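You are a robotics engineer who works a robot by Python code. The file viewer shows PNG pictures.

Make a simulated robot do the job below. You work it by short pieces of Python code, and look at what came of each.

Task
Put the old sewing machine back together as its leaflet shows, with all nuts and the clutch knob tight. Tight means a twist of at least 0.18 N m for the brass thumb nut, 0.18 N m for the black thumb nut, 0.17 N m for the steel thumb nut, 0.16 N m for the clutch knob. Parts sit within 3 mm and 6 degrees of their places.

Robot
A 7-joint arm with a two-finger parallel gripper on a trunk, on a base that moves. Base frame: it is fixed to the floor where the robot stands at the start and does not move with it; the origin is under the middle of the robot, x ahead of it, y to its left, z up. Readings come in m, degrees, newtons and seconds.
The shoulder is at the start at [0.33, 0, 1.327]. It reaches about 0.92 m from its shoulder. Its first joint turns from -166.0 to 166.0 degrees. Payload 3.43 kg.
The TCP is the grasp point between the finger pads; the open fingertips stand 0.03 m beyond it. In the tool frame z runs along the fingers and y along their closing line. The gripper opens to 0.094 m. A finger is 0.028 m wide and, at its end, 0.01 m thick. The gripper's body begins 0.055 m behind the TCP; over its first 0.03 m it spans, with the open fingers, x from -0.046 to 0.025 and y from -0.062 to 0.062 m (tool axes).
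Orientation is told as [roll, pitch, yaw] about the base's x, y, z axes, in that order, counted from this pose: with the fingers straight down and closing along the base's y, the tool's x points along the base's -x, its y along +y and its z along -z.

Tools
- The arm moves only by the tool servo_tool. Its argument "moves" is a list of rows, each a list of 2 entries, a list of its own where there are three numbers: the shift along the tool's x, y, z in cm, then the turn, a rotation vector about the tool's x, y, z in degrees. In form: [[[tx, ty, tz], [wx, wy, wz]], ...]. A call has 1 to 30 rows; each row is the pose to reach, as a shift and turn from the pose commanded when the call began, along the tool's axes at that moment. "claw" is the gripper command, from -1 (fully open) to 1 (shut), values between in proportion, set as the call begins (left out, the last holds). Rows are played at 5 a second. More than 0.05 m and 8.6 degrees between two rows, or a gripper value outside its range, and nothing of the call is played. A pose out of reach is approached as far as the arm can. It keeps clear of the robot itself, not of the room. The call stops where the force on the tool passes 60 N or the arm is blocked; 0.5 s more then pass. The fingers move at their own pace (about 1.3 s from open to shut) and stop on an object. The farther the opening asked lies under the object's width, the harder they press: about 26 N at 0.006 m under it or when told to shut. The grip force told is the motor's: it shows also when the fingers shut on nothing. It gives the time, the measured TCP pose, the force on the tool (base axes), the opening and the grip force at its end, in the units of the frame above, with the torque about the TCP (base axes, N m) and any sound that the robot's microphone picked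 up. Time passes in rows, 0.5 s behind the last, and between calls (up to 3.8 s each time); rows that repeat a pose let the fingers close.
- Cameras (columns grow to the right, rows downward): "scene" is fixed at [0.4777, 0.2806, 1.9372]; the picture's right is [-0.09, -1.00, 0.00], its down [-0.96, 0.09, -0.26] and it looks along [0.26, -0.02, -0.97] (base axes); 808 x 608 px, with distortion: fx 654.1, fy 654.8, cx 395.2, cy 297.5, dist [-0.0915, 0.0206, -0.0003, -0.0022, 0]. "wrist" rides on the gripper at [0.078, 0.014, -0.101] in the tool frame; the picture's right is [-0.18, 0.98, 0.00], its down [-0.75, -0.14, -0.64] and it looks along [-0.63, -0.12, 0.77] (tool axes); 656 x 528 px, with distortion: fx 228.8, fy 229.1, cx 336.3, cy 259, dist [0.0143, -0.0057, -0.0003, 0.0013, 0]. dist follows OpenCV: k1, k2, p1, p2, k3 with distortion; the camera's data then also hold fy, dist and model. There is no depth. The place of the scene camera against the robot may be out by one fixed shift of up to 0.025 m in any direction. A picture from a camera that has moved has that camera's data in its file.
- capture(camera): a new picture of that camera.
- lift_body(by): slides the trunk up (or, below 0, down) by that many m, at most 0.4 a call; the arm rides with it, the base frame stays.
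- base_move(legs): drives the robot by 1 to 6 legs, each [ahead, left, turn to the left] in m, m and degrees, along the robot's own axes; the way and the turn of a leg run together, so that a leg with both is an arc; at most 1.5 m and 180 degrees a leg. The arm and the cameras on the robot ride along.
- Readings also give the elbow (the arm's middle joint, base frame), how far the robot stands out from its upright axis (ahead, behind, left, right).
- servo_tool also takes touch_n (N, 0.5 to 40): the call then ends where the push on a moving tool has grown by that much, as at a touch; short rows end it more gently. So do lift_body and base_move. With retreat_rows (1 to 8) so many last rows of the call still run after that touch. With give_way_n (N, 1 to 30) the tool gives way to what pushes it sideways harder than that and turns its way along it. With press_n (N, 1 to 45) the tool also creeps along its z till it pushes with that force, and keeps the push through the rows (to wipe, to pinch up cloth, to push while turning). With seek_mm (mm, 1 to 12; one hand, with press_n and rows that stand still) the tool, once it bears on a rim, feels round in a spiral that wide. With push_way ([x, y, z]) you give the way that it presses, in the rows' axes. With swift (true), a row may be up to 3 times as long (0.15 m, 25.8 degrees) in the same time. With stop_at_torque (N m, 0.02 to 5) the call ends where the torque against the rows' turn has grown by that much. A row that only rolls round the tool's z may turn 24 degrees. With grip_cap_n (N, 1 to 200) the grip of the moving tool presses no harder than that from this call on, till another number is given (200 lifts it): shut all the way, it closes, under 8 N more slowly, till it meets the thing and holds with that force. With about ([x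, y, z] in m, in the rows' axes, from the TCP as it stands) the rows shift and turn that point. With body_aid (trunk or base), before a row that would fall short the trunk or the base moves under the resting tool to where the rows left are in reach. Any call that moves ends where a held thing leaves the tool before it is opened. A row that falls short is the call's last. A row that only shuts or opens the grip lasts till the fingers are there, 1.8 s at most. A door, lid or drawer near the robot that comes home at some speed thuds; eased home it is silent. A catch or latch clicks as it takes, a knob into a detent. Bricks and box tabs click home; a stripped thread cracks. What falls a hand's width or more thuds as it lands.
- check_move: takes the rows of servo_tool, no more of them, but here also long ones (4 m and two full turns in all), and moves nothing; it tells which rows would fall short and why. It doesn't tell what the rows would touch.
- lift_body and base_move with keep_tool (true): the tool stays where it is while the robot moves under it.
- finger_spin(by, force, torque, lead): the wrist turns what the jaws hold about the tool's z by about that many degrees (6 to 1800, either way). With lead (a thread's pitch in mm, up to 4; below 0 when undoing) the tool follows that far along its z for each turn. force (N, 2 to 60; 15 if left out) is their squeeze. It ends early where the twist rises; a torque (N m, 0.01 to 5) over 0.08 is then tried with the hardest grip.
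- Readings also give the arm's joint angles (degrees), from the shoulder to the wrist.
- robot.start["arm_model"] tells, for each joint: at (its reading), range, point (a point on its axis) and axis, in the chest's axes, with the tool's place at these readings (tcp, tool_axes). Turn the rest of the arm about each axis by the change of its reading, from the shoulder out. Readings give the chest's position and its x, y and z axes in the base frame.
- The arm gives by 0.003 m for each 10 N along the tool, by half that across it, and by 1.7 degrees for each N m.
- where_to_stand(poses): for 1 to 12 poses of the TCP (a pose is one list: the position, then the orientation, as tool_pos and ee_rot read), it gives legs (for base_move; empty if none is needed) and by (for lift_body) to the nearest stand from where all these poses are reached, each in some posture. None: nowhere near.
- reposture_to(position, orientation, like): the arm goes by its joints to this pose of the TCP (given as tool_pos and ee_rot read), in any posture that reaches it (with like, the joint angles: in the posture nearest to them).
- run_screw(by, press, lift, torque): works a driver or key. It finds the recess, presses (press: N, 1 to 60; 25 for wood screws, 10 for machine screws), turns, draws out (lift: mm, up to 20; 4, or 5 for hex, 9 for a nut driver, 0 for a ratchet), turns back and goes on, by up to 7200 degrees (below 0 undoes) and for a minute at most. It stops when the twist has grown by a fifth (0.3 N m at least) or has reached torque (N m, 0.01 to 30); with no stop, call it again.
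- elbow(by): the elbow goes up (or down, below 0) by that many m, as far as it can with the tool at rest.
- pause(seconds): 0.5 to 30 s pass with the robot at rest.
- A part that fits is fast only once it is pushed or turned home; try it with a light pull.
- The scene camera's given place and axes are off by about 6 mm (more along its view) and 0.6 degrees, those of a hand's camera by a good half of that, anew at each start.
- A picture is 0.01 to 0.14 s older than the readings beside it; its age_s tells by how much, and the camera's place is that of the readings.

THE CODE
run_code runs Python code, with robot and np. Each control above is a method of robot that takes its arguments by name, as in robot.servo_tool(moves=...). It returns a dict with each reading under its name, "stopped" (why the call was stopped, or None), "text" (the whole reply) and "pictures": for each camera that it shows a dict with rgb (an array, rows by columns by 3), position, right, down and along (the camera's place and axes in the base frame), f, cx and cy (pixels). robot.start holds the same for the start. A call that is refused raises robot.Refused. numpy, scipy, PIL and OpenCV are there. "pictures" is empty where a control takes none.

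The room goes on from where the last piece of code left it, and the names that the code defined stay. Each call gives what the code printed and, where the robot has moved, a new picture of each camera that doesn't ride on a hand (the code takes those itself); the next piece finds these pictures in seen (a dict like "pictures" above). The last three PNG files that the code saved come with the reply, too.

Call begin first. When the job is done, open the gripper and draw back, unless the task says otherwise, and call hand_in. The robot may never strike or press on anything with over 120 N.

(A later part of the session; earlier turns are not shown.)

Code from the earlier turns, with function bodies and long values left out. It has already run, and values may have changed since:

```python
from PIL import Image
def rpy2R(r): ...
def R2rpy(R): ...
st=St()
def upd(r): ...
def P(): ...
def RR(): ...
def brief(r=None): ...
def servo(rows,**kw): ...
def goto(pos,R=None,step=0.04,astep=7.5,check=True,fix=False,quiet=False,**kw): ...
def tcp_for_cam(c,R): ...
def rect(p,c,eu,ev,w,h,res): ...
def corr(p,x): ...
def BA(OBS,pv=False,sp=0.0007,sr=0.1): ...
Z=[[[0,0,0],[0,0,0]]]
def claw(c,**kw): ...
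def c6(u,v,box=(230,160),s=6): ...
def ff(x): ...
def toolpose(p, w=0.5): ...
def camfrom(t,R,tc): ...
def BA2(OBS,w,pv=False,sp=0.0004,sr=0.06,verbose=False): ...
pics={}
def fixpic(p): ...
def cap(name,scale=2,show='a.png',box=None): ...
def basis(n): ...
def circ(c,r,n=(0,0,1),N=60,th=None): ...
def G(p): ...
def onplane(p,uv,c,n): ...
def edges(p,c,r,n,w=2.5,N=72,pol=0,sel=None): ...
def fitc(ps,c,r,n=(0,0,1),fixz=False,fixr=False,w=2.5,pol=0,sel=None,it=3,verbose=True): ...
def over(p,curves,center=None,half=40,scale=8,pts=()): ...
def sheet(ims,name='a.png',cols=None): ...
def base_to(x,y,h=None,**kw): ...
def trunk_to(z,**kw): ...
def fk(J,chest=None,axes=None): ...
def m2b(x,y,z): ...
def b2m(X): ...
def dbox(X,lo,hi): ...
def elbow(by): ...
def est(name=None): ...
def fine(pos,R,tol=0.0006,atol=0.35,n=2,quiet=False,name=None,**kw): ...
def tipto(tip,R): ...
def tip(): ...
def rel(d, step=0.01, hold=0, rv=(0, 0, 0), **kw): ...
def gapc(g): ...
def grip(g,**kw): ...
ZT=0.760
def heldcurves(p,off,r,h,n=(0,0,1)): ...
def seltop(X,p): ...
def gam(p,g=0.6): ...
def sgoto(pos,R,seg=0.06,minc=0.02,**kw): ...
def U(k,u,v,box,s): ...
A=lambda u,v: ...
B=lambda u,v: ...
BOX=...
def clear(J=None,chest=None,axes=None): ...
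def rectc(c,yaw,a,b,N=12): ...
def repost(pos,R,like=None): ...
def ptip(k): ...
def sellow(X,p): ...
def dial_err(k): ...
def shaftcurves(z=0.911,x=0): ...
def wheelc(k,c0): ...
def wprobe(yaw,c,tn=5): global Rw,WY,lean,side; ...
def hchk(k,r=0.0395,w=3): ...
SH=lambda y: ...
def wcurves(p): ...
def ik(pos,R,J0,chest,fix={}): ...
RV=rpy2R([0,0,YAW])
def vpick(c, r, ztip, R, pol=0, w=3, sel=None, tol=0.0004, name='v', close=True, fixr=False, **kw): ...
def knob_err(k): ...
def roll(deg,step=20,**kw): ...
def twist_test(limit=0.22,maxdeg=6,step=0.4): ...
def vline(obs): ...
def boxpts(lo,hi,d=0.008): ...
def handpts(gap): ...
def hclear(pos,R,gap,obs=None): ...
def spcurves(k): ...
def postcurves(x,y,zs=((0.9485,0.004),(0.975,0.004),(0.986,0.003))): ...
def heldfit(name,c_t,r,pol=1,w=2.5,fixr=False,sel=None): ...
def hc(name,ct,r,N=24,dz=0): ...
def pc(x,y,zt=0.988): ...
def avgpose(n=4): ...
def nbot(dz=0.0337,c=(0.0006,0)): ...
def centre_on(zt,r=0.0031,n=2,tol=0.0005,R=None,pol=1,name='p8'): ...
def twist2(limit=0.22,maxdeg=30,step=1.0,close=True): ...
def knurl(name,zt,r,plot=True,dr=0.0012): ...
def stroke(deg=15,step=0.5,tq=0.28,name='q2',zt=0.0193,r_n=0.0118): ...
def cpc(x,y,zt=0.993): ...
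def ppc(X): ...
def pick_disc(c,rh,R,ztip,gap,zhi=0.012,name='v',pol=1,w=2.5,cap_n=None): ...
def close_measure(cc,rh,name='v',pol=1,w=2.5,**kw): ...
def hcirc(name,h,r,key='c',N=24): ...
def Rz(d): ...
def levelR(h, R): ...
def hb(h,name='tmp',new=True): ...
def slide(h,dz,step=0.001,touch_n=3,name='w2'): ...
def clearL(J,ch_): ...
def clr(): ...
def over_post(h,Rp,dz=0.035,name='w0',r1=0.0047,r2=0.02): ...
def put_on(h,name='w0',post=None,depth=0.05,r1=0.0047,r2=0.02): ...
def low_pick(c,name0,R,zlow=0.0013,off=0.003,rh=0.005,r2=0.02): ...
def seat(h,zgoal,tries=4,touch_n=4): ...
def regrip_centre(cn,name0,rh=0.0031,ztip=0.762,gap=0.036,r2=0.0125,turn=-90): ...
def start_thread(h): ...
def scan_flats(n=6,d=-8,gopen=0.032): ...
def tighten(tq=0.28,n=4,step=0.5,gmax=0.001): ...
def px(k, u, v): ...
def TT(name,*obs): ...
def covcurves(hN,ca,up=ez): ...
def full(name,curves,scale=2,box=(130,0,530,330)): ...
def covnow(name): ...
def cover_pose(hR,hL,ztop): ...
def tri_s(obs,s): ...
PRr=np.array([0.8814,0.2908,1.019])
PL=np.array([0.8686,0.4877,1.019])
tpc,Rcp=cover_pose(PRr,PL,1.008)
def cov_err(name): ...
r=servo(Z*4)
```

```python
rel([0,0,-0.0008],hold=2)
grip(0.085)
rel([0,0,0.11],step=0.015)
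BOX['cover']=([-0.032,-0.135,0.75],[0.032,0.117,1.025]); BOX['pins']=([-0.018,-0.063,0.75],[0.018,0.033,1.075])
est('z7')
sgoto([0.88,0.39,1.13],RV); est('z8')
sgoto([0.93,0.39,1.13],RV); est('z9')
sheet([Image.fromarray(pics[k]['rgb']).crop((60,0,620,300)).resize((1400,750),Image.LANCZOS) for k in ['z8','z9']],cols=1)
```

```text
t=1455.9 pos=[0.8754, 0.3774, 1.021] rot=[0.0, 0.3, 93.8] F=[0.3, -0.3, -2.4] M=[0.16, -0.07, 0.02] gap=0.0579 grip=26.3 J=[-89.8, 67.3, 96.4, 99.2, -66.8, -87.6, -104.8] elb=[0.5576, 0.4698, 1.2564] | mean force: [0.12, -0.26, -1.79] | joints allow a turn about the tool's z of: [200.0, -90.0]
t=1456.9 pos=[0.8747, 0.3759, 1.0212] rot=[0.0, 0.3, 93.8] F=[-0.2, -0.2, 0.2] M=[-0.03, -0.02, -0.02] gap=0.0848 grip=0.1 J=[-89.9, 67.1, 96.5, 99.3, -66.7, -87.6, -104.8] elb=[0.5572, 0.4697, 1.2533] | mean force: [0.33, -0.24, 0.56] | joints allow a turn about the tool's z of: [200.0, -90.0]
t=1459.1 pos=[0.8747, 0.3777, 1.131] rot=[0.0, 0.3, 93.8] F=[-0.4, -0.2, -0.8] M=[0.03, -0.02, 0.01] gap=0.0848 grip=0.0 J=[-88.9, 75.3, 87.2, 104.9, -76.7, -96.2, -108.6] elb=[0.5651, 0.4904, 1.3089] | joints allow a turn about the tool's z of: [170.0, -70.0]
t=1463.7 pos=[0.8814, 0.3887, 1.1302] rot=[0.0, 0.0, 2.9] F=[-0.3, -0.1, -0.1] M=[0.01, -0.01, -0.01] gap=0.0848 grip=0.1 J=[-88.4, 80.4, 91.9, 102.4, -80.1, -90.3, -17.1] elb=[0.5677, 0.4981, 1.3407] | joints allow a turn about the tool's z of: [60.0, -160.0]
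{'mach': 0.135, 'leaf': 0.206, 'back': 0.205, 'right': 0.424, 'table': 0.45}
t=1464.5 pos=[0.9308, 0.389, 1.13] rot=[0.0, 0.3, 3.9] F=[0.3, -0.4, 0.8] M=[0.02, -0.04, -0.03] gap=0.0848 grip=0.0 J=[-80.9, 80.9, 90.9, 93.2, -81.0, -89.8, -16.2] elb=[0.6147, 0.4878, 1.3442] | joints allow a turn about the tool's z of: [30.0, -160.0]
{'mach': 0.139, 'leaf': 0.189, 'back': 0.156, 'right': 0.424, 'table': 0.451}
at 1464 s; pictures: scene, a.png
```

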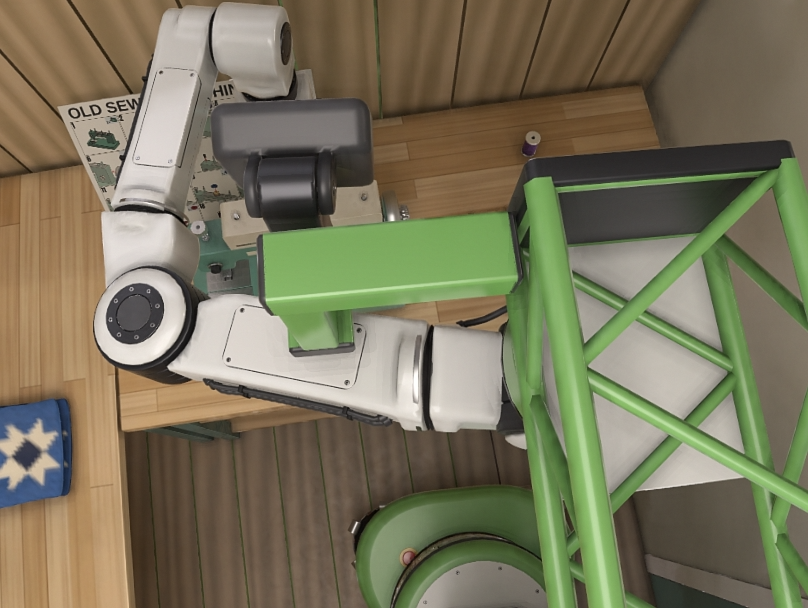

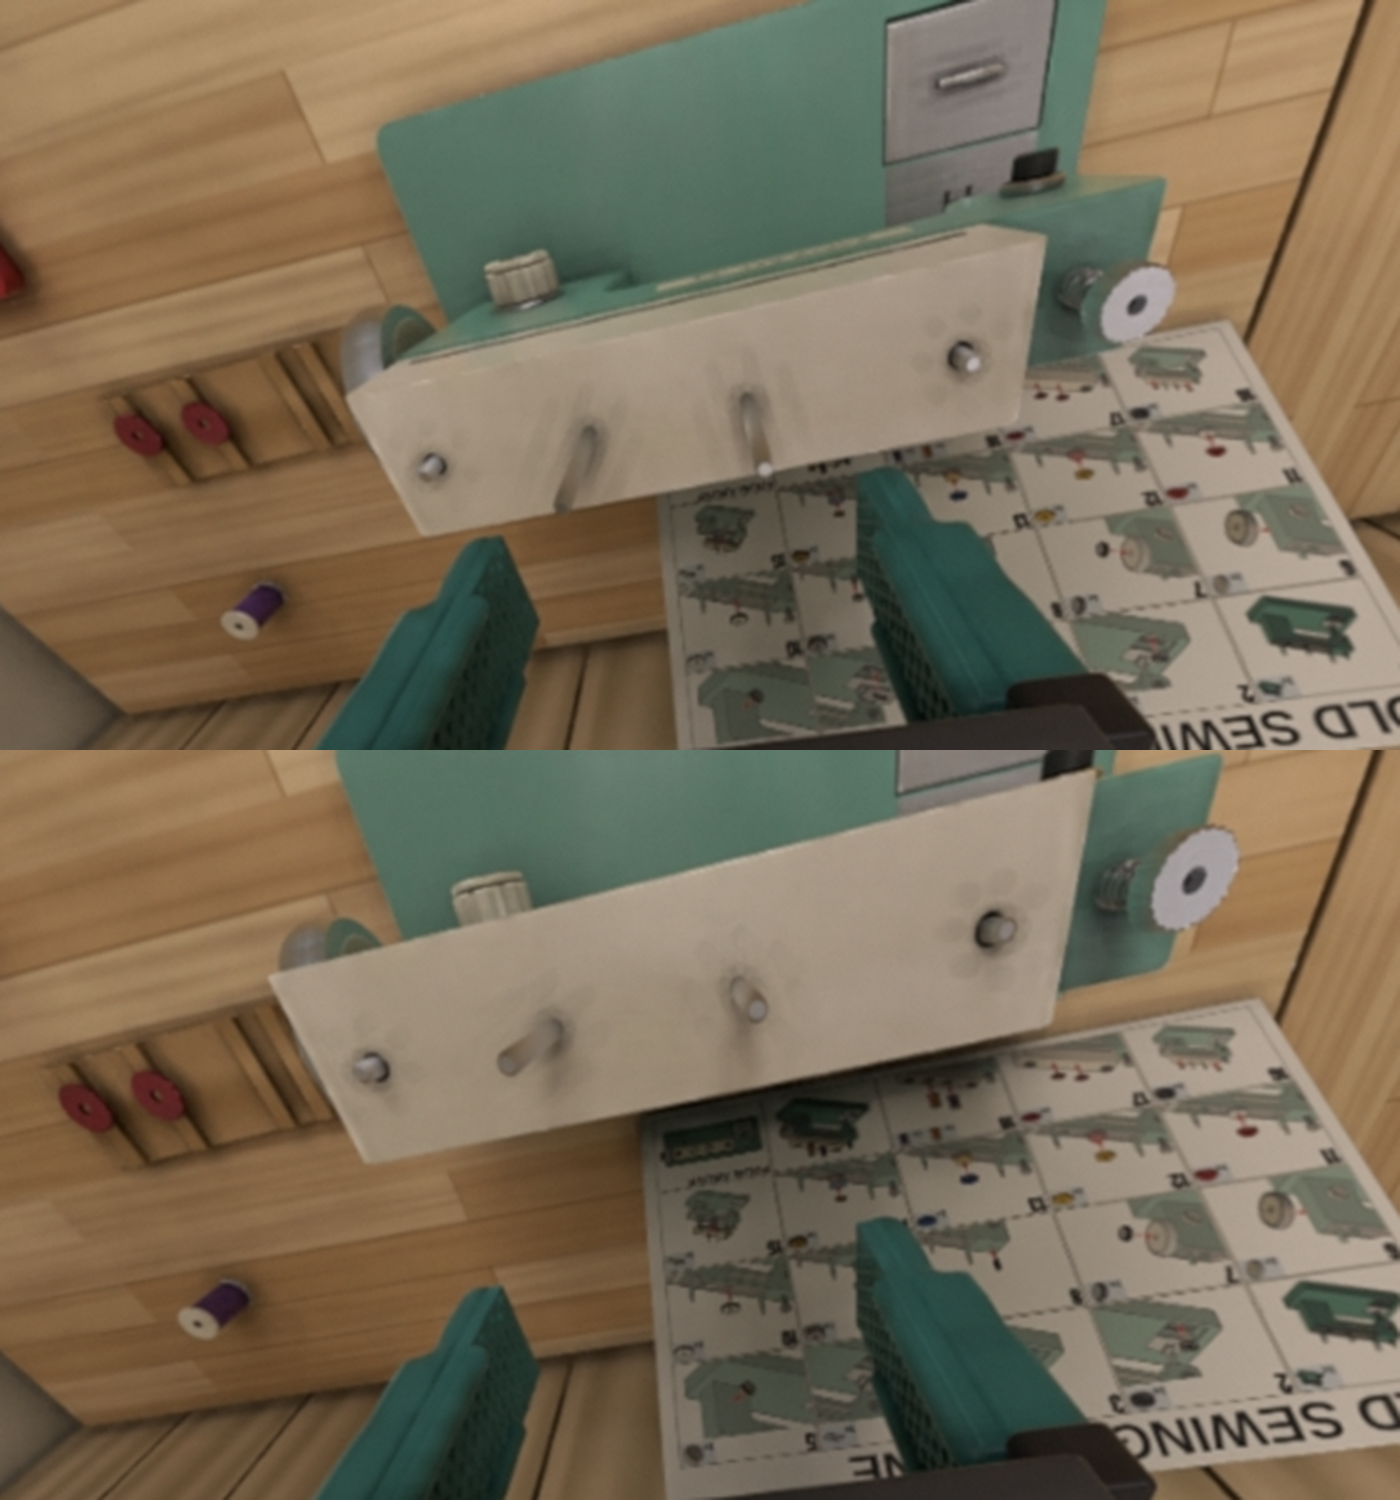

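```python
sgoto([0.86,0.20,1.13],RV)
base_to(0.03,0.30)
cn=np.array([0.6584,0.366,0.773])
sgoto([cn[0],cn[1],0.90],RV); est('k0')
sgoto([cn[0],cn[1]-0.02,0.855],RV); est('k1')
R9=rpy2R([0,0,93.5])
sgoto([cn[0],cn[1],0.86],R9); elbow(0.05)
sgoto([cn[0],cn[1],0.82],R9); est('k2')
ks=['k0','k1','k2']
cn2,rr_=fitc(ks,cn,0.003,pol=1,w=3)
sheet([over(k,[circ(cn2,rr_,N=16),circ(cn2,0.014,N=24),circ([cn2[0],cn2[1],ZT],0.014,N=24)],center=cn2,half=35,scale=7) for k in ks],cols=3)
```

```text
t=1467.8 pos=[0.8602, 0.2, 1.1308] rot=[0.1, 0.1, 3.5] F=[-0.8, 0.3, -0.1] M=[0.02, 0.02, -0.04] gap=0.0848 grip=0.1 J=[-72.6, 77.3, 92.9, 121.5, -77.6, -94.3, -52.3] elb=[0.6643, 0.4639, 1.3193] | joints allow a turn about the tool's z of: [60.0, -120.0]
{'mach': 0.179, 'leaf': 0.26, 'back': 0.206, 'right': 0.424, 'table': 0.451}
t=1470.0 pos=[0.6978, 0.371, 1.13] rot=[0.0, 0.3, 3.5] F=[-0.5, 0.0, -0.3] M=[-0.01, 0.03, -0.03] gap=0.0848 grip=0.0 J=[-72.7, 77.3, 92.9, 121.4, -77.7, -94.3, -52.1] elb=[0.5003, 0.6369, 1.3185]
[0.0273, 0.3005, 0.4] [0.3583, 0.3015, 1.4024] [0.767, 0.45, 0.412, 0.324]
t=1473.3 pos=[0.6571, 0.3674, 0.9] rot=[0.5, -0.3, 3.5] F=[0.1, -0.5, 0.6] M=[-0.01, -0.02, -0.01] gap=0.0848 grip=0.1 J=[-78.9, 61.0, 119.1, 109.6, -51.2, -76.3, -46.7] elb=[0.4498, 0.6039, 1.2085] | joints allow a turn about the tool's z of: [140.0, -180.0]
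{'mach': 0.106, 'leaf': 0.25, 'back': 0.404, 'right': 0.605, 'table': 0.22}
t=1474.2 pos=[0.6589, 0.3459, 0.8552] rot=[-0.1, -0.3, 3.5] F=[0.5, -0.9, 0.6] M=[-0.01, -0.01, 0.03] gap=0.0848 grip=0.2 J=[-76.5, 55.8, 121.2, 103.5, -47.4, -73.3, -46.7] elb=[0.4585, 0.5805, 1.1779] | joints allow a turn about the tool's z of: [250.0, -170.0]
{'mach': 0.093, 'leaf': 0.242, 'back': 0.404, 'right': 0.605, 'table': 0.175}
t=1478.5 pos=[0.659, 0.3653, 0.8591] rot=[-0.3, 0.0, 93.4] F=[0.3, -0.7, 0.3] M=[0.02, 0.0, -0.02] gap=0.0848 grip=0.0 J=[-98.2, 37.0, 113.1, 105.9, -33.5, -89.1, -112.9] elb=[0.362, 0.5169, 1.0978] | joints allow a turn about the tool's z of: [330.0, -80.0]
{'mach': 0.113, 'leaf': 0.262, 'back': 0.424, 'right': 0.604, 'table': 0.179}
t=1479.5 pos=[0.6581, 0.3653, 0.8585] rot=[-0.3, -0.1, 93.3] F=[-0.3, -0.2, 0.1] M=[0.01, -0.03, 0.03] gap=0.0848 grip=0.2 J=[-86.6, 49.0, 117.1, 104.3, -42.7, -80.0, -125.5] elb=[0.4076, 0.5686, 1.146]
{'mach': 0.102, 'leaf': 0.251, 'back': 0.413, 'right': 0.604, 'table': 0.178}
t=1480.3 pos=[0.6578, 0.3654, 0.8196] rot=[-0.2, 0.0, 93.3] F=[-0.4, 0.0, 0.1] M=[0.0, -0.06, 0.03] gap=0.0848 grip=0.0 J=[-85.8, 46.8, 118.8, 97.9, -41.2, -75.1, -123.6] elb=[0.4094, 0.5558, 1.1399] | joints allow a turn about the tool's z of: [330.0, -80.0]
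{'mach': 0.097, 'leaf': 0.249, 'back': 0.412, 'right': 0.605, 'table': 0.139}
c [0.6588 0.365  0.7718] dia 5.99 med res 0.15 [72, 72, 72]
at 1480 s; pictures: scene, a.png
```

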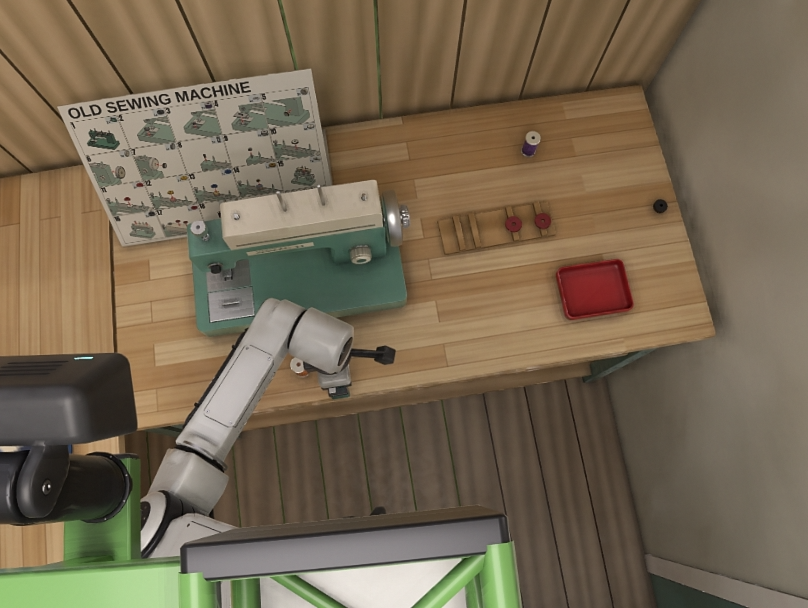

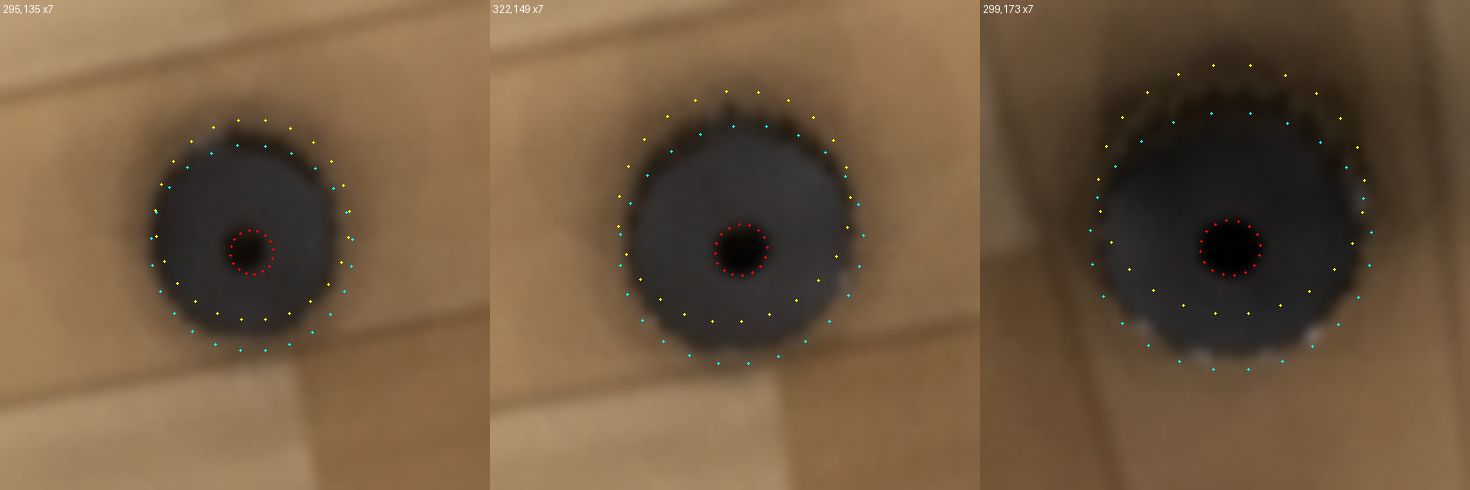

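```python
servo(Z,claw=gapc(0.042))
cn2[2]=0.7715
def vnut_pick(cn,name0,rh=0.003,ztip=0.7625,r2=0.013):
    cc,_=fitc([name0],cn,rh,pol=1,fixz=True)
    e=np.array([cc[0],cc[1],ztip+0.001])-ptip(name0); print((e*1000).round(1))
    rel(e,step=0.003,hold=2,touch_n=3)
    for i in range(3):
        est('s7'); p=pics['s7']; cc,_=fitc(['s7'],cc,rh,pol=1,fixz=True,verbose=False); ct_=p['R'].T@(cc-p['tcp']); dz=ptip('s7')[2]-ztip; print('in tool',(ct_*1000).round(2),'tip above goal',round(dz*1000,1))
        if (abs(ct_[0])<0.0006 and abs(dz)<0.0008 and abs(ct_[1])<0.002) or i==2: break
        servo([[[ct_[0]*75 if abs(ct_[0])>0.0006 else 0,ct_[1]*50,dz*80 if abs(dz)>0.0006 else 0],[0,0,0]]]*3,touch_n=3)
    h=close_measure(cc,rh)
    rel([0,0,0.03],step=0.01); est('v2')
    sheet([over(k,[hcirc(k,h,rh),hcirc(k,h,r2),hcirc(k,h,r2,'b')],half=40,scale=7) for k in ['v','v2']])
    return h
hk=vnut_pick(cn2,'k2')
```

```text
c [0.6589 0.3651 0.7715] dia 6.14 med res 0.07 [72]
[ -0.7   0.1 -26.4]
t=1484.3 pos=[0.6599, 0.3665, 0.7937] rot=[-0.2, 0.0, 93.3] F=[0.5, 0.3, 0.1] M=[0.0, 0.05, 0.01] gap=0.0418 grip=0.0 J=[-85.6, 44.9, 119.6, 93.4, -40.0, -72.0, -121.9] elb=[0.4104, 0.548, 1.1284] | mean force: [-0.06, 0.1, -0.3] | joints allow a turn about the tool's z of: [330.0, -80.0]
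in tool [ 0.51  0.01 22.4 ] tip above goal 1.4
in tool [ 0.57  0.15 22.1 ] tip above goal 1.1
in tool [ 0.65  0.31 20.49] tip above goal -0.5
t=1487.1 pos=[0.6576, 0.366, 0.7923] rot=[0.0, 0.0, 93.4] F=[-0.8, -0.6, -0.6] M=[0.01, -0.01, 0.0] gap=0.0252 grip=26.3 J=[-85.6, 44.8, 119.6, 93.1, -40.0, -71.8, -121.7] elb=[0.4093, 0.5462, 1.1282] | mean force: [0.0, -0.18, 0.13] | joints allow a turn about the tool's z of: [330.0, -80.0]
c [0.6592 0.3658 0.7715] dia 6.17 med res 0.0 [72]
{'c': array([ 0.0005, -0.0004,  0.0206]), 'n': array([-0.0002, -0.001 , -1.    ]), 'r': 0.0031, 'b': array([ 0.0005, -0.0003,  0.0321])}
t=1488.1 pos=[0.6585, 0.3659, 0.8227] rot=[0.0, 0.1, 93.4] F=[-0.2, -1.2, 0.3] M=[0.05, -0.04, 0.03] gap=0.0252 grip=26.1 J=[-86.0, 47.2, 119.0, 98.4, -41.5, -75.3, -123.8] elb=[0.4115, 0.557, 1.1378] | joints allow a turn about the tool's z of: [330.0, -80.0]
at 1488 s; pictures: scene, a.png
```

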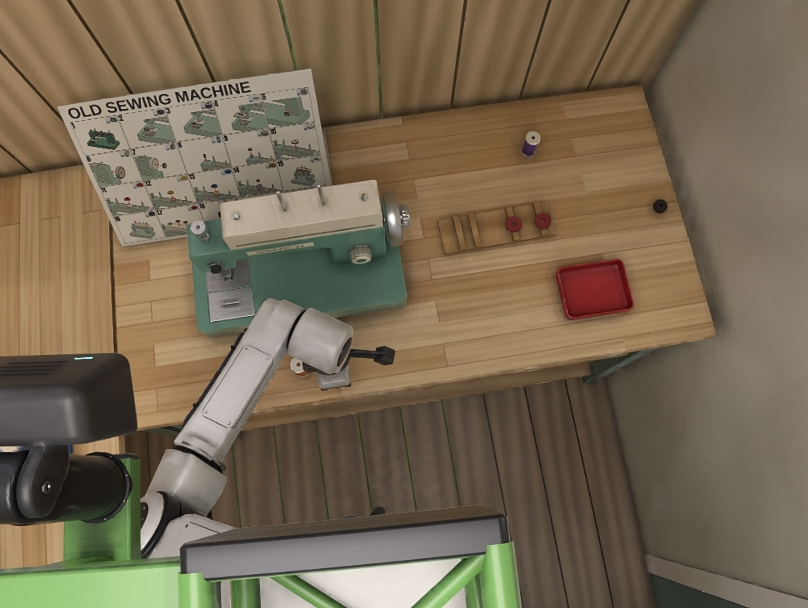

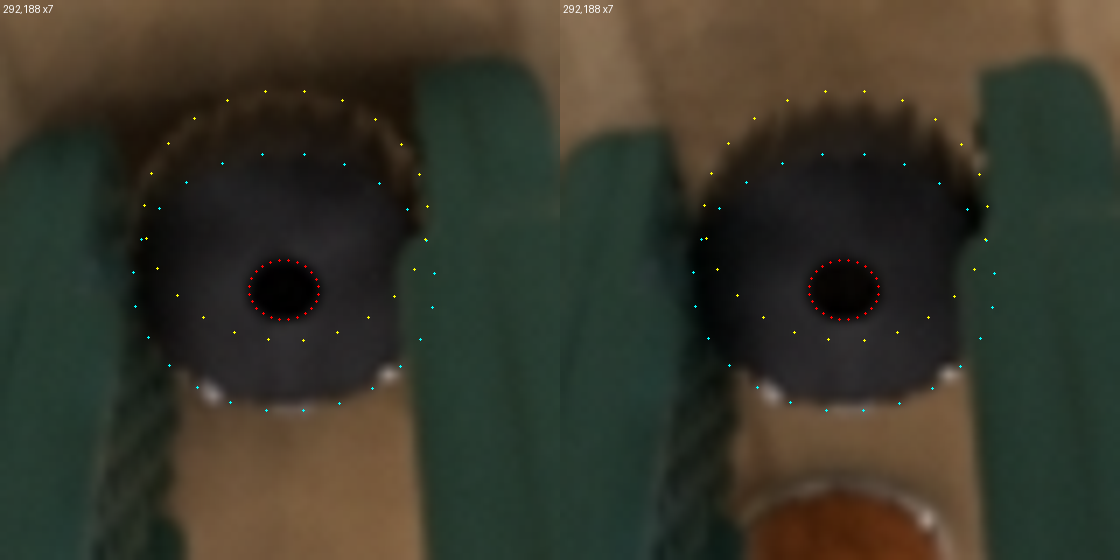

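```python
hk['b'][1]=-0.0002
sgoto([0.66,0.36,0.95],R9)
sgoto([0.68,0.38,1.12],RV)
base_to(0.13,0.34)
Rp=levelR(hk,RV)
def over_post2(h,Rp,post,dz=0.03,name='w0',r1=0.003,r2=0.013):
    tp=post+[0,0,dz]-Rp@h['b']
    sgoto([tp[0],tp[1],1.12],Rp)
    goto(tp+[0.012,0,0],Rp,touch_n=6); est(name+'b')
    goto(tp,Rp); est(name)
    p=pics[name]; cc,rr=fitc([name],p['tcp']+p['R']@h['c'],r1,n=p['R']@h['n'],fixz=True,pol=1); print('held shift mm',((p['R'].T@(cc-p['tcp'])-h['c'])*1000).round(2))
    sheet([over(k,[hcirc(k,h,r1),hcirc(k,h,r2),circ(post,0.0022,N=12),circ([post[0],post[1],1.008],0.004,N=16)],center=post,half=36,scale=9) for k in [name+'b',name]])
over_post2(hk,Rp,PL,dz=0.035)
```

```text
t=1490.4 pos=[0.6598, 0.3609, 0.9492] rot=[-0.1, 0.2, 93.9] F=[-0.1, -0.7, -0.2] M=[0.0, -0.01, 0.0] gap=0.0252 grip=25.8 J=[-85.1, 53.2, 109.4, 116.2, -49.0, -91.4, -130.8] elb=[0.4201, 0.5869, 1.1697] | joints allow a turn about the tool's z of: [160.0, -80.0]
{'mach': 0.124, 'leaf': 0.268, 'back': 0.406, 'right': 0.606, 'table': 0.269}
t=1494.9 pos=[0.6804, 0.3803, 1.1193] rot=[0.2, 0.1, 3.8] F=[0.1, -0.1, 0.1] M=[0.01, 0.02, 0.0] gap=0.0252 grip=26.3 J=[-75.4, 81.0, 97.6, 123.8, -78.2, -88.9, -52.8] elb=[0.4857, 0.6445, 1.3391] | joints allow a turn about the tool's z of: [10.0, -130.0]
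{'mach': 0.197, 'leaf': 0.331, 'back': 0.375, 'right': 0.604, 'table': 0.439}
t=1496.5 pos=[0.7837, 0.4196, 1.1187] rot=[0.2, 0.1, 3.8] F=[-0.2, 0.0, -0.9] M=[0.0, 0.0, 0.01] gap=0.0252 grip=26.0 J=[-75.5, 81.0, 97.6, 123.9, -78.2, -89.0, -53.0] elb=[0.5885, 0.6871, 1.3378]
[0.1301, 0.3444, -0.0] [0.4613, 0.3431, 1.4019] [0.748, 0.449, 0.42, 0.336]
t=1498.2 pos=[0.8686, 0.489, 1.1202] rot=[-0.1, -0.2, 3.4] F=[-0.3, -0.4, -1.0] M=[0.0, -0.01, 0.02] gap=0.0252 grip=26.4 J=[-73.2, 81.8, 94.8, 104.1, -80.7, -87.2, -34.8] elb=[0.6008, 0.6817, 1.3464] | joints allow a turn about the tool's z of: [10.0, -140.0]
{'mach': 0.135, 'leaf': 0.202, 'back': 0.196, 'right': 0.639, 'table': 0.441}
t=1500.7 pos=[0.8818, 0.4886, 1.0851] rot=[-0.1, -0.2, 3.4] F=[-0.7, 0.9, 0.5] M=[-0.02, -0.02, 0.01] gap=0.0254 grip=25.7 J=[-71.4, 79.1, 97.4, 100.0, -77.8, -84.6, -33.2] elb=[0.6114, 0.6749, 1.3282] | joints allow a turn about the tool's z of: [70.0, -150.0]
t=1501.5 pos=[0.8692, 0.4869, 1.0867] rot=[0.2, 0.3, 3.4] F=[-1.2, 0.1, -0.2] M=[0.01, -0.04, 0.02] gap=0.0254 grip=25.9 J=[-72.7, 79.2, 97.6, 102.3, -77.9, -85.3, -34.2] elb=[0.6055, 0.6766, 1.3296] | joints allow a turn about the tool's z of: [60.0, -150.0]
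c [0.8688 0.4871 1.0662] dia 6.5 med res 0.07 [65]
held shift mm [-0.04 -0.05  0.  ]
at 1502 s; pictures: scene, a.png
```

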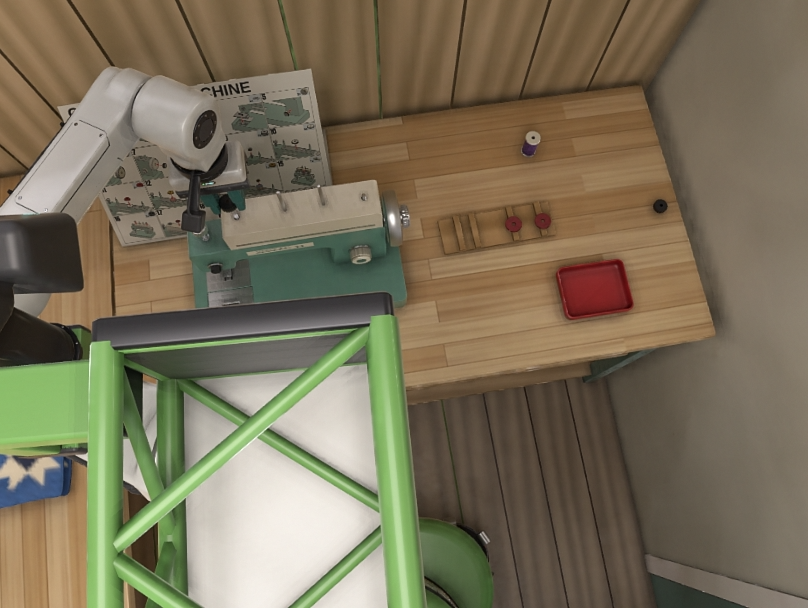

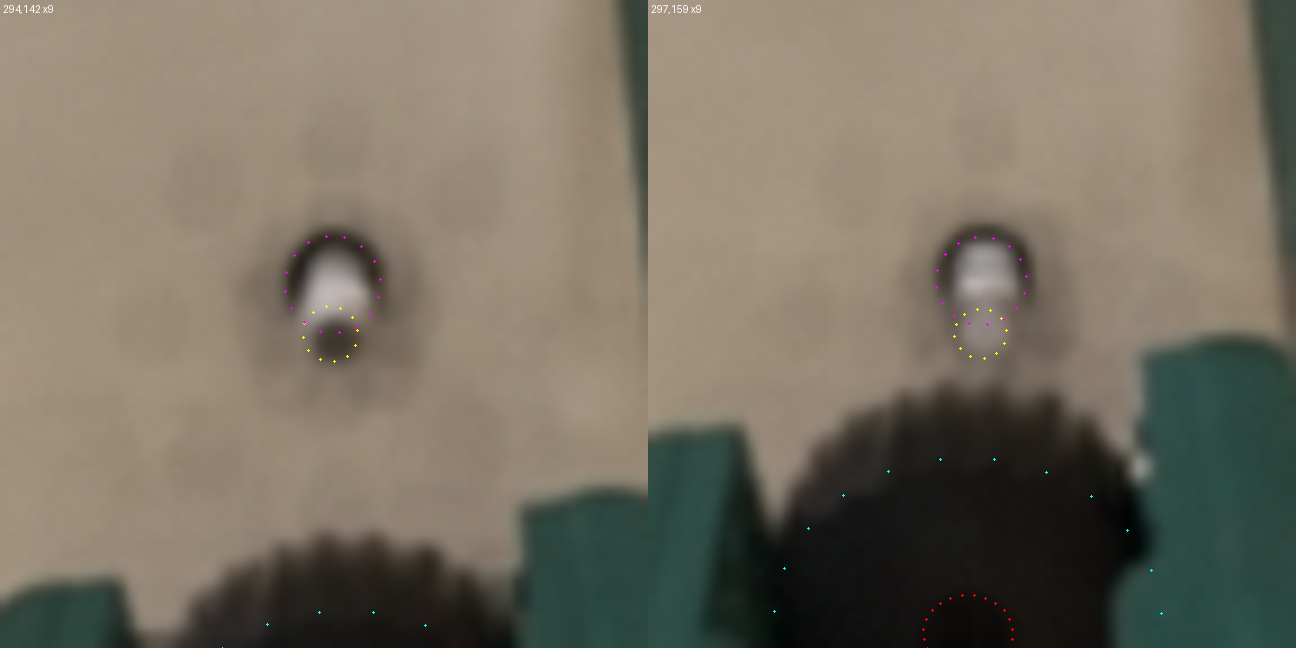

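```python
put_on(hk,post=PL+[0.0004,0.0003,0],depth=0.016,r1=0.003,r2=0.013)
def press_on(h):
    r=servo(Z*4); F=np.array(r['mean force']); print('F',F)
    if np.linalg.norm(F[:2])>0.8: d=F[:2]/np.linalg.norm(F[:2])*0.0007; rel([d[0],d[1],0],hold=2)
    for i in range(2):
        r=servo(Z*6,press_n=5); brief(r); print(hb(h).round(4))
press_on(hk)
```

```text
e [  0.3   0.7 -30.7]
t=1503.5 pos=[0.8693, 0.4874, 1.0554] rot=[0.2, 0.3, 3.4] F=[1.0, -0.9, 0.4] M=[0.01, -0.05, 0.0] gap=0.0254 grip=25.5 J=[-72.6, 76.5, 99.8, 100.5, -74.8, -83.4, -33.3] elb=[0.6038, 0.675, 1.3119] | mean force: [0.33, 0.06, -0.33] | joints allow a turn about the tool's z of: [90.0, -150.0]
bottom [0.8688 0.4873 1.0234] e [ 0.2  0.7 -4.4]
t=1505.8 pos=[0.8676, 0.4867, 1.051] rot=[0.2, 0.3, 3.4] F=[1.1, 0.3, 1.2] M=[0.0, -0.02, -0.01] gap=0.0254 grip=26.0 J=[-72.5, 76.7, 100.6, 100.2, -74.9, -82.6, -33.3] elb=[0.6041, 0.6715, 1.3091] STOP:stopped in row 9: the force on the tool changed by as much as was asked; the commanded pose now lies on the row's line, as far along as the tool got | joints allow a turn about the tool's z of: [110.0, -150.0] | stopped in row 9: the force on the tool changed by as much as was asked; the commanded pose now lies on the row's line, as far along as the tool got
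bottom [0.8681 0.487  1.0187]
F [0.91 0.54 0.3 ]
t=1507.9 pos=[0.8673, 0.4869, 1.0511] rot=[0.1, 0.1, 3.4] F=[2.4, 0.4, 1.4] M=[-0.01, -0.06, -0.01] gap=0.0254 grip=25.5 J=[-72.6, 76.6, 100.5, 100.3, -74.8, -82.5, -33.3] elb=[0.6009, 0.6731, 1.308] | mean force: [2.53, -0.45, 1.43] | joints allow a turn about the tool's z of: [110.0, -150.0]
t=1509.5 pos=[0.8687, 0.4886, 1.0479] rot=[0.2, 0.1, 3.6] F=[3.9, 1.3, -0.6] M=[0.02, -0.12, 0.01] gap=0.0254 grip=25.9 J=[-72.6, 76.5, 100.6, 100.2, -74.5, -82.4, -33.4] elb=[0.6007, 0.6718, 1.31] | mean force: [2.53, 0.06, 3.19] | joints allow a turn about the tool's z of: [110.0, -150.0]
[0.8691 0.4881 1.0161]
t=1510.9 pos=[0.8704, 0.4873, 1.0436] rot=[0.2, 0.1, 3.6] F=[3.4, 2.0, 3.8] M=[0.04, -0.09, -0.03] gap=0.025 grip=26.1 J=[-72.6, 76.0, 101.0, 99.8, -74.0, -82.1, -33.2] elb=[0.6025, 0.6723, 1.3055] | mean force: [3.28, 1.03, 1.19] | joints allow a turn about the tool's z of: [120.0, -160.0]
[0.8697 0.4879 1.0114]
at 1511 s; pictures: scene, a.png
```

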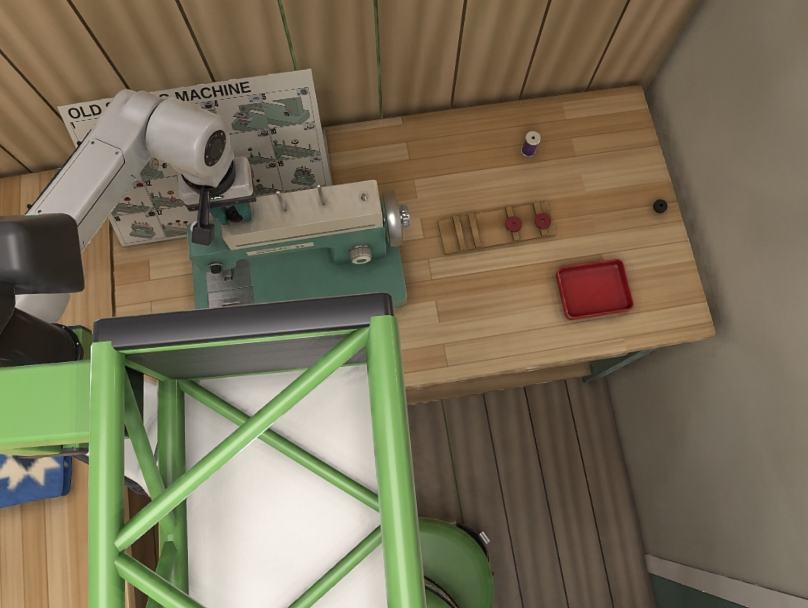

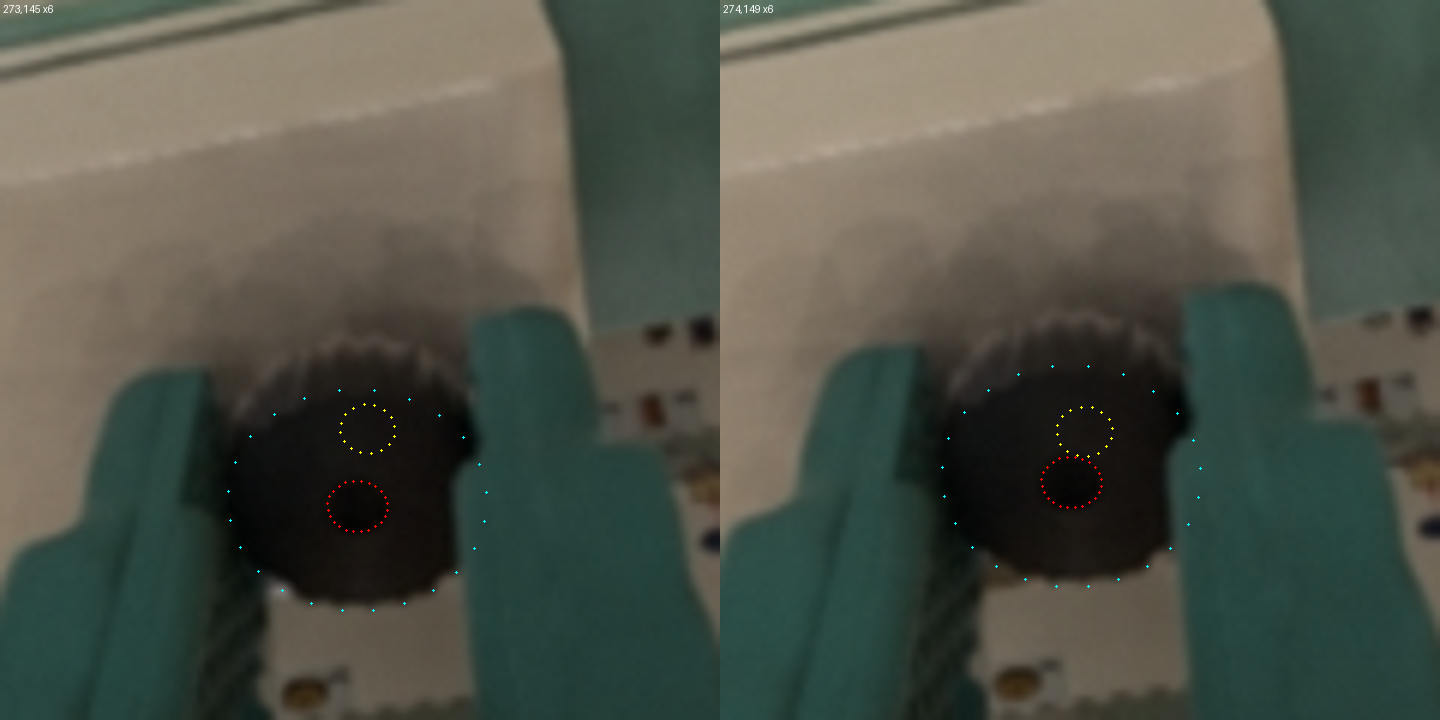

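```python
start_thread(hk)
```

```text
t=1512.3 pos=[0.8704, 0.4873, 1.0436] rot=[0.2, 0.1, 3.6] F=[2.9, -0.9, 2.5] M=[0.05, -0.07, 0.0] gap=0.025 grip=25.9 J=[-72.6, 76.0, 101.0, 99.8, -74.1, -82.1, -33.1] elb=[0.6025, 0.6723, 1.3055] | mean force: [2.3, -0.36, 3.48] | joints allow a turn about the tool's z of: [120.0, -160.0]
t=1514.9 pos=[0.8677, 0.4872, 1.0431] rot=[-0.2, 0.0, -106.0] F=[-2.5, -0.7, 6.3] M=[0.02, -0.03, 0.04] gap=0.0249 grip=26.4 J=[-71.2, 81.0, 105.8, 99.7, -78.3, -76.3, 74.9] elb=[0.6117, 0.6743, 1.3354] | joints allow a turn about the tool's z of: [40.0, -270.0]
[0.8682 0.4885 1.0106]
t=1516.3 pos=[0.8677, 0.4872, 1.0431] rot=[-0.2, 0.0, -106.0] F=[-1.6, -0.4, 6.0] M=[-0.02, -0.06, 0.05] gap=0.0249 grip=26.0 J=[-71.2, 81.0, 105.8, 99.8, -78.3, -76.3, 74.9] elb=[0.6117, 0.6743, 1.3354] | mean force: [-1.24, -0.41, 6.37] | joints allow a turn about the tool's z of: [40.0, -270.0]
t=1517.9 pos=[0.8676, 0.4864, 1.0435] rot=[-0.2, -0.5, -166.0] F=[-2.8, 0.9, 3.9] M=[0.0, 0.09, 0.01] gap=0.0248 grip=26.4 J=[-70.4, 83.1, 107.8, 99.6, -80.2, -74.2, 134.5] elb=[0.6166, 0.6754, 1.3474] | joints allow a turn about the tool's z of: [10.0, -330.0]
[0.8682 0.488  1.0111]
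t=1519.5 pos=[0.8676, 0.4864, 1.0436] rot=[-0.2, -0.5, -166.0] F=[-2.0, -0.6, -3.4] M=[-0.04, 0.06, 0.0] gap=0.0248 grip=26.1 J=[-70.5, 83.1, 107.8, 99.6, -80.2, -74.2, 134.5] elb=[0.6166, 0.6754, 1.3474] | mean force: [-2.34, -0.74, -3.99] | joints allow a turn about the tool's z of: [0.0, -330.0]
[0.8682 0.488  1.0112]
at 1520 s; pictures: scene
```

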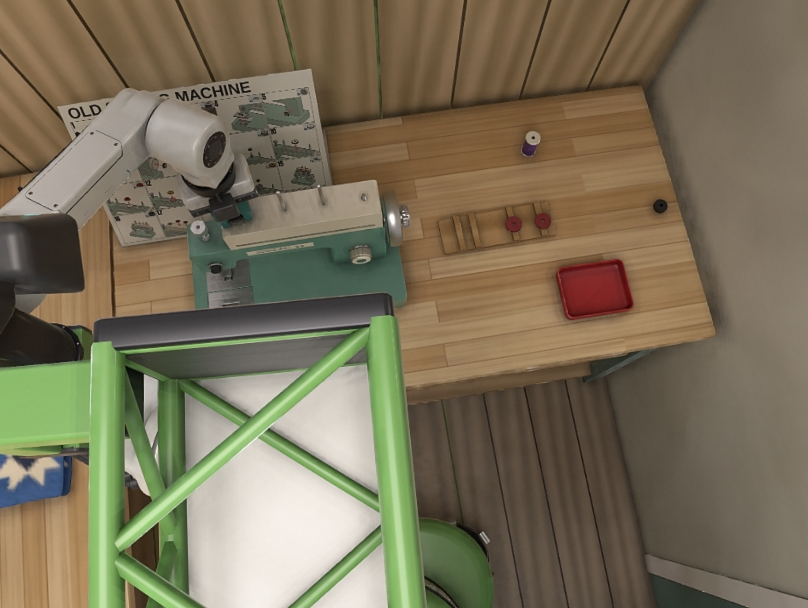

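```python
def spin_down(zt,r_h=0.003,up=0.001,first=True):
    if first:
        r=servo(Z*3); F=np.array(r['mean force']); rel([F[0]*0.00015,F[1]*0.00015,F[2]*0.0003],hold=2)
        grip(0.038)
    yaw=R2rpy(RR())[2]; roll((yaw-3.5),step=20)
    if st.r['joint angles'][1]<72: elbow(0.06)
    if up: rel([0,0,up],hold=2)
    centre_on(zt,r=r_h,R=RV,pol=1,tol=0.0006)
    r=upd(robot.finger_spin(by=1800,force=15,torque=0.25,lead=1.0)); brief(r); print(r['stopped'],clr())
    est('p9'); print(pics['p9']['tcp'].round(4),R2rpy(pics['p9']['R']))
    sheet([over(k,[hc(k,[0,0,zt],0.003),hc(k,[0,0,zt],0.013),hc(k,[0,0,zt],0.013,dz=0.011)],half=45,scale=6) for k in ['p8','p9']])
    return r
r=spin_down(0.0216)
```

```text
t=1520.9 pos=[0.8676, 0.4864, 1.0435] rot=[-0.2, -0.5, -166.0] F=[-2.9, 0.1, -0.9] M=[-0.01, 0.05, 0.01] gap=0.0248 grip=26.6 J=[-70.5, 83.1, 107.8, 99.6, -80.2, -74.2, 134.5] elb=[0.6166, 0.6754, 1.3474] | mean force: [-3.27, -0.69, -1.05] | joints allow a turn about the tool's z of: [0.0, -330.0]
t=1521.9 pos=[0.8684, 0.4871, 1.0439] rot=[0.1, -0.1, -166.5] F=[0.1, 0.4, 0.2] M=[-0.03, -0.01, 0.0] gap=0.0379 grip=0.1 J=[-70.6, 83.2, 107.7, 99.8, -79.9, -73.9, 135.0] elb=[0.616, 0.6754, 1.3483] | mean force: [-0.82, -0.22, -0.18] | joints allow a turn about the tool's z of: [0.0, -330.0]
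t=1524.2 pos=[0.8679, 0.4869, 1.0442] rot=[-0.1, 0.0, 3.8] F=[-0.3, 0.4, 0.6] M=[0.0, 0.03, 0.01] gap=0.0379 grip=0.0 J=[-74.1, 70.5, 96.0, 100.5, -69.8, -87.9, -31.5] elb=[0.5901, 0.6663, 1.2738] | joints allow a turn about the tool's z of: [170.0, -160.0]
t=1525.1 pos=[0.8679, 0.4867, 1.0438] rot=[0.0, 0.0, 3.4] F=[0.4, -0.2, 0.5] M=[-0.04, 0.02, 0.02] gap=0.0379 grip=0.0 J=[-71.3, 80.8, 105.8, 99.8, -77.9, -76.3, -34.7] elb=[0.6129, 0.6757, 1.331]
{'mach': 0.064, 'leaf': 0.137, 'back': 0.195, 'right': 0.639, 'table': 0.364}
t=1525.8 pos=[0.8675, 0.4871, 1.0442] rot=[-0.1, -0.1, 3.4] F=[0.3, -0.7, 0.4] M=[0.02, -0.04, 0.02] gap=0.0379 grip=0.0 J=[-71.6, 80.8, 105.7, 100.0, -77.9, -76.4, -34.6] elb=[0.6103, 0.6771, 1.3349] | mean force: [-0.19, -0.24, 0.12] | joints allow a turn about the tool's z of: [40.0, -160.0]
p8 held c (tool mm) [-2.46  0.13 21.6 ] dia 6.22
p8 held c (tool mm) [ 0.08 -0.   21.6 ] dia 6.35
[0.8692 0.4877 1.0453] [-0.06 -0.04  3.45]
t=1592.8 pos=[0.8685, 0.4868, 1.042] rot=[0.8, 0.3, -27.2] F=[0.4, -0.5, -0.6] M=[0.02, 0.0, -0.02] gap=0.0411 grip=0.1 J=[-75.1, 54.2, 81.7, 102.0, -54.9, -103.8, 7.5] elb=[0.5758, 0.6276, 1.1911] | mean force: [-0.25, 0.67, -0.41] | fingers rolled: 690.0 | strokes: 8
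None {'mach': 0.061, 'leaf': 0.136, 'back': 0.206, 'right': 0.639, 'table': 0.357, 'leafW': 0.2}
[0.8688 0.4874 1.0423] [  0.8594   0.2806 -27.1874]
at 1593 s; pictures: scene, a.png
```

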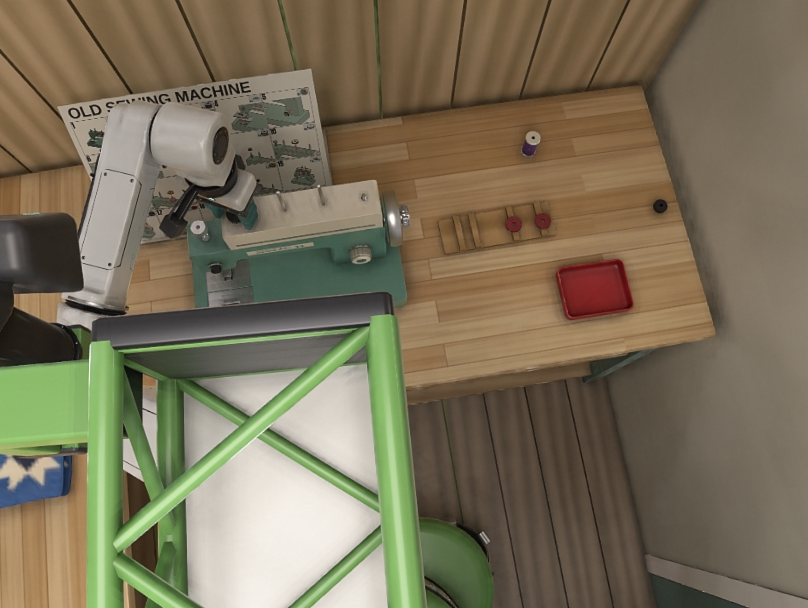

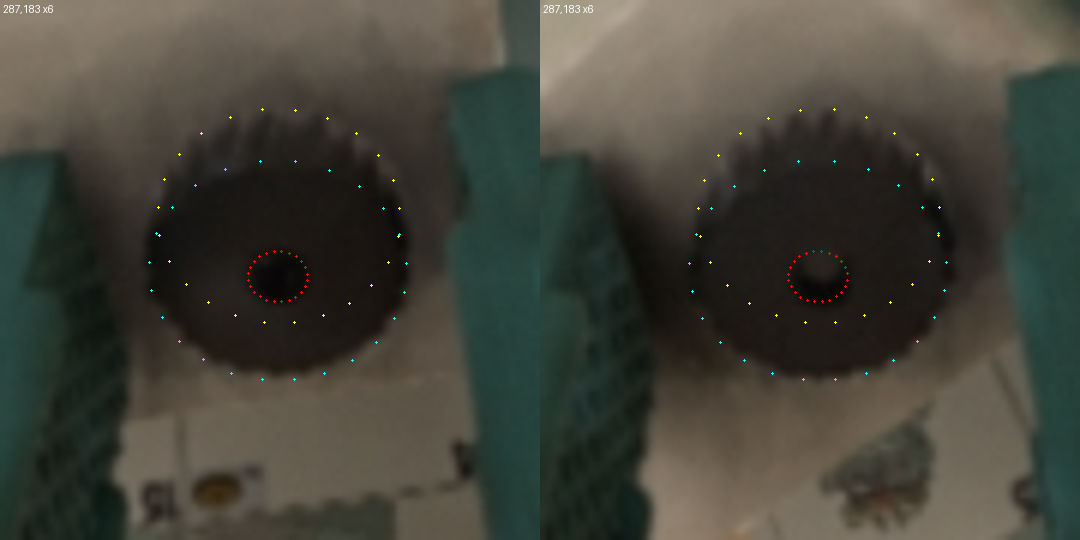

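```python
elbow(0.1)
centre_on(0.0216,r=0.003,R=rpy2R([0,0,-27]),pol=1,tol=0.0006,n=1)
def flats_from(sf):
    y=np.array([s[0] for s in sf]); g=np.array([s[1] for s in sf]); best=None
    for f in np.arange(0,45,0.5):
        d=np.radians((y-f+22.5)%45-22.5); m=np.cos(np.radians(22.5)-np.abs(d)); A=np.c_[m,np.ones(len(m))]
        x,res,_,_=np.linalg.lstsq(A,g,rcond=None); e=np.sum((A@x-g)**2)
        if x[0]>0 and (best is None or e<best[0]): best=(e,f,x)
    print('flats at',best[1],'res',round(best[0],3),best[2]); return best[1]
sf=scan_flats(6,-8,gopen=0.034); fl=flats_from(sf)
```

```text
t=1594.0 pos=[0.8685, 0.4868, 1.0422] rot=[0.9, 0.3, -27.2] F=[-0.1, -1.0, -0.3] M=[0.03, 0.01, -0.01] gap=0.0411 grip=0.0 J=[-73.3, 71.9, 97.8, 100.5, -69.8, -86.4, -1.9] elb=[0.5983, 0.664, 1.2841]
{'mach': 0.061, 'leaf': 0.137, 'back': 0.197, 'right': 0.639, 'table': 0.363}
p8 held c (tool mm) [-0.81  0.55 21.6 ] dia 5.53
p8 held c (tool mm) [-0.67  0.17 21.6 ] dia 6.24
[0.869  0.4875 1.0419] [ -0.11  -0.08 -26.68]
[(-26.6, 25.8, 0.03), (-18.8, 26.0, 0.05), (-10.6, 25.8, -0.01), (-2.8, 24.9, 0.02), (5.4, 24.1, -0.01), (13.3, 25.4, 0.0)]
flats at 3.5 res 0.015 [30.2215 -4.1446]
at 1609 s; pictures: scene
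```

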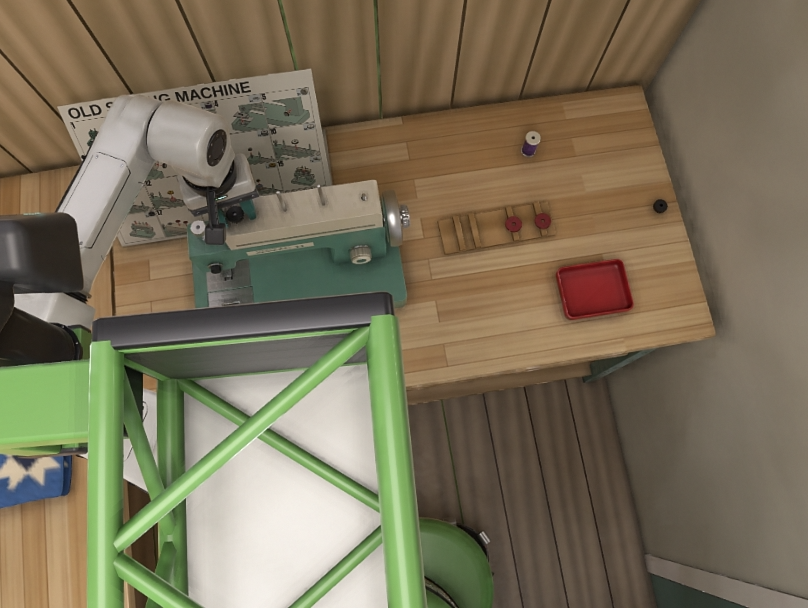

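```python
yaw=R2rpy(RR())[2]; roll(yaw-(fl+45-0.5),step=12)
r=tighten(0.28,n=5)
```

```text
t=1610.4 pos=[0.8681, 0.4877, 1.0416] rot=[-0.1, 0.3, 48.0] F=[0.4, -0.7, 0.4] M=[-0.03, -0.01, -0.05] gap=0.0339 grip=0.1 J=[-75.1, 62.9, 89.7, 100.6, -63.5, -95.1, -72.1] elb=[0.5805, 0.6509, 1.2382] | joints allow a turn about the tool's z of: [230.0, -110.0]
gap 0.0243 m0 0.03 F [-0.7, 0.8, -0.19]
turned 14.7 M 0.06 gap 0.0243 F [-3.0, 3.0, -0.3] None []
turned 29.8 M 0.02 gap 0.0243 F [-5.1, 2.5, -0.3] None []
turned 44.9 M 0.01 gap 0.0243 F [-4.7, 3.8, 0.3] None []
turned 60.0 M 0.06 gap 0.0243 F [-5.5, 2.4, -0.5] None []
turned 75.0 M 0.04 gap 0.0243 F [-4.9, 3.9, 0.0] None []
at 1643 s; pictures: scene
```

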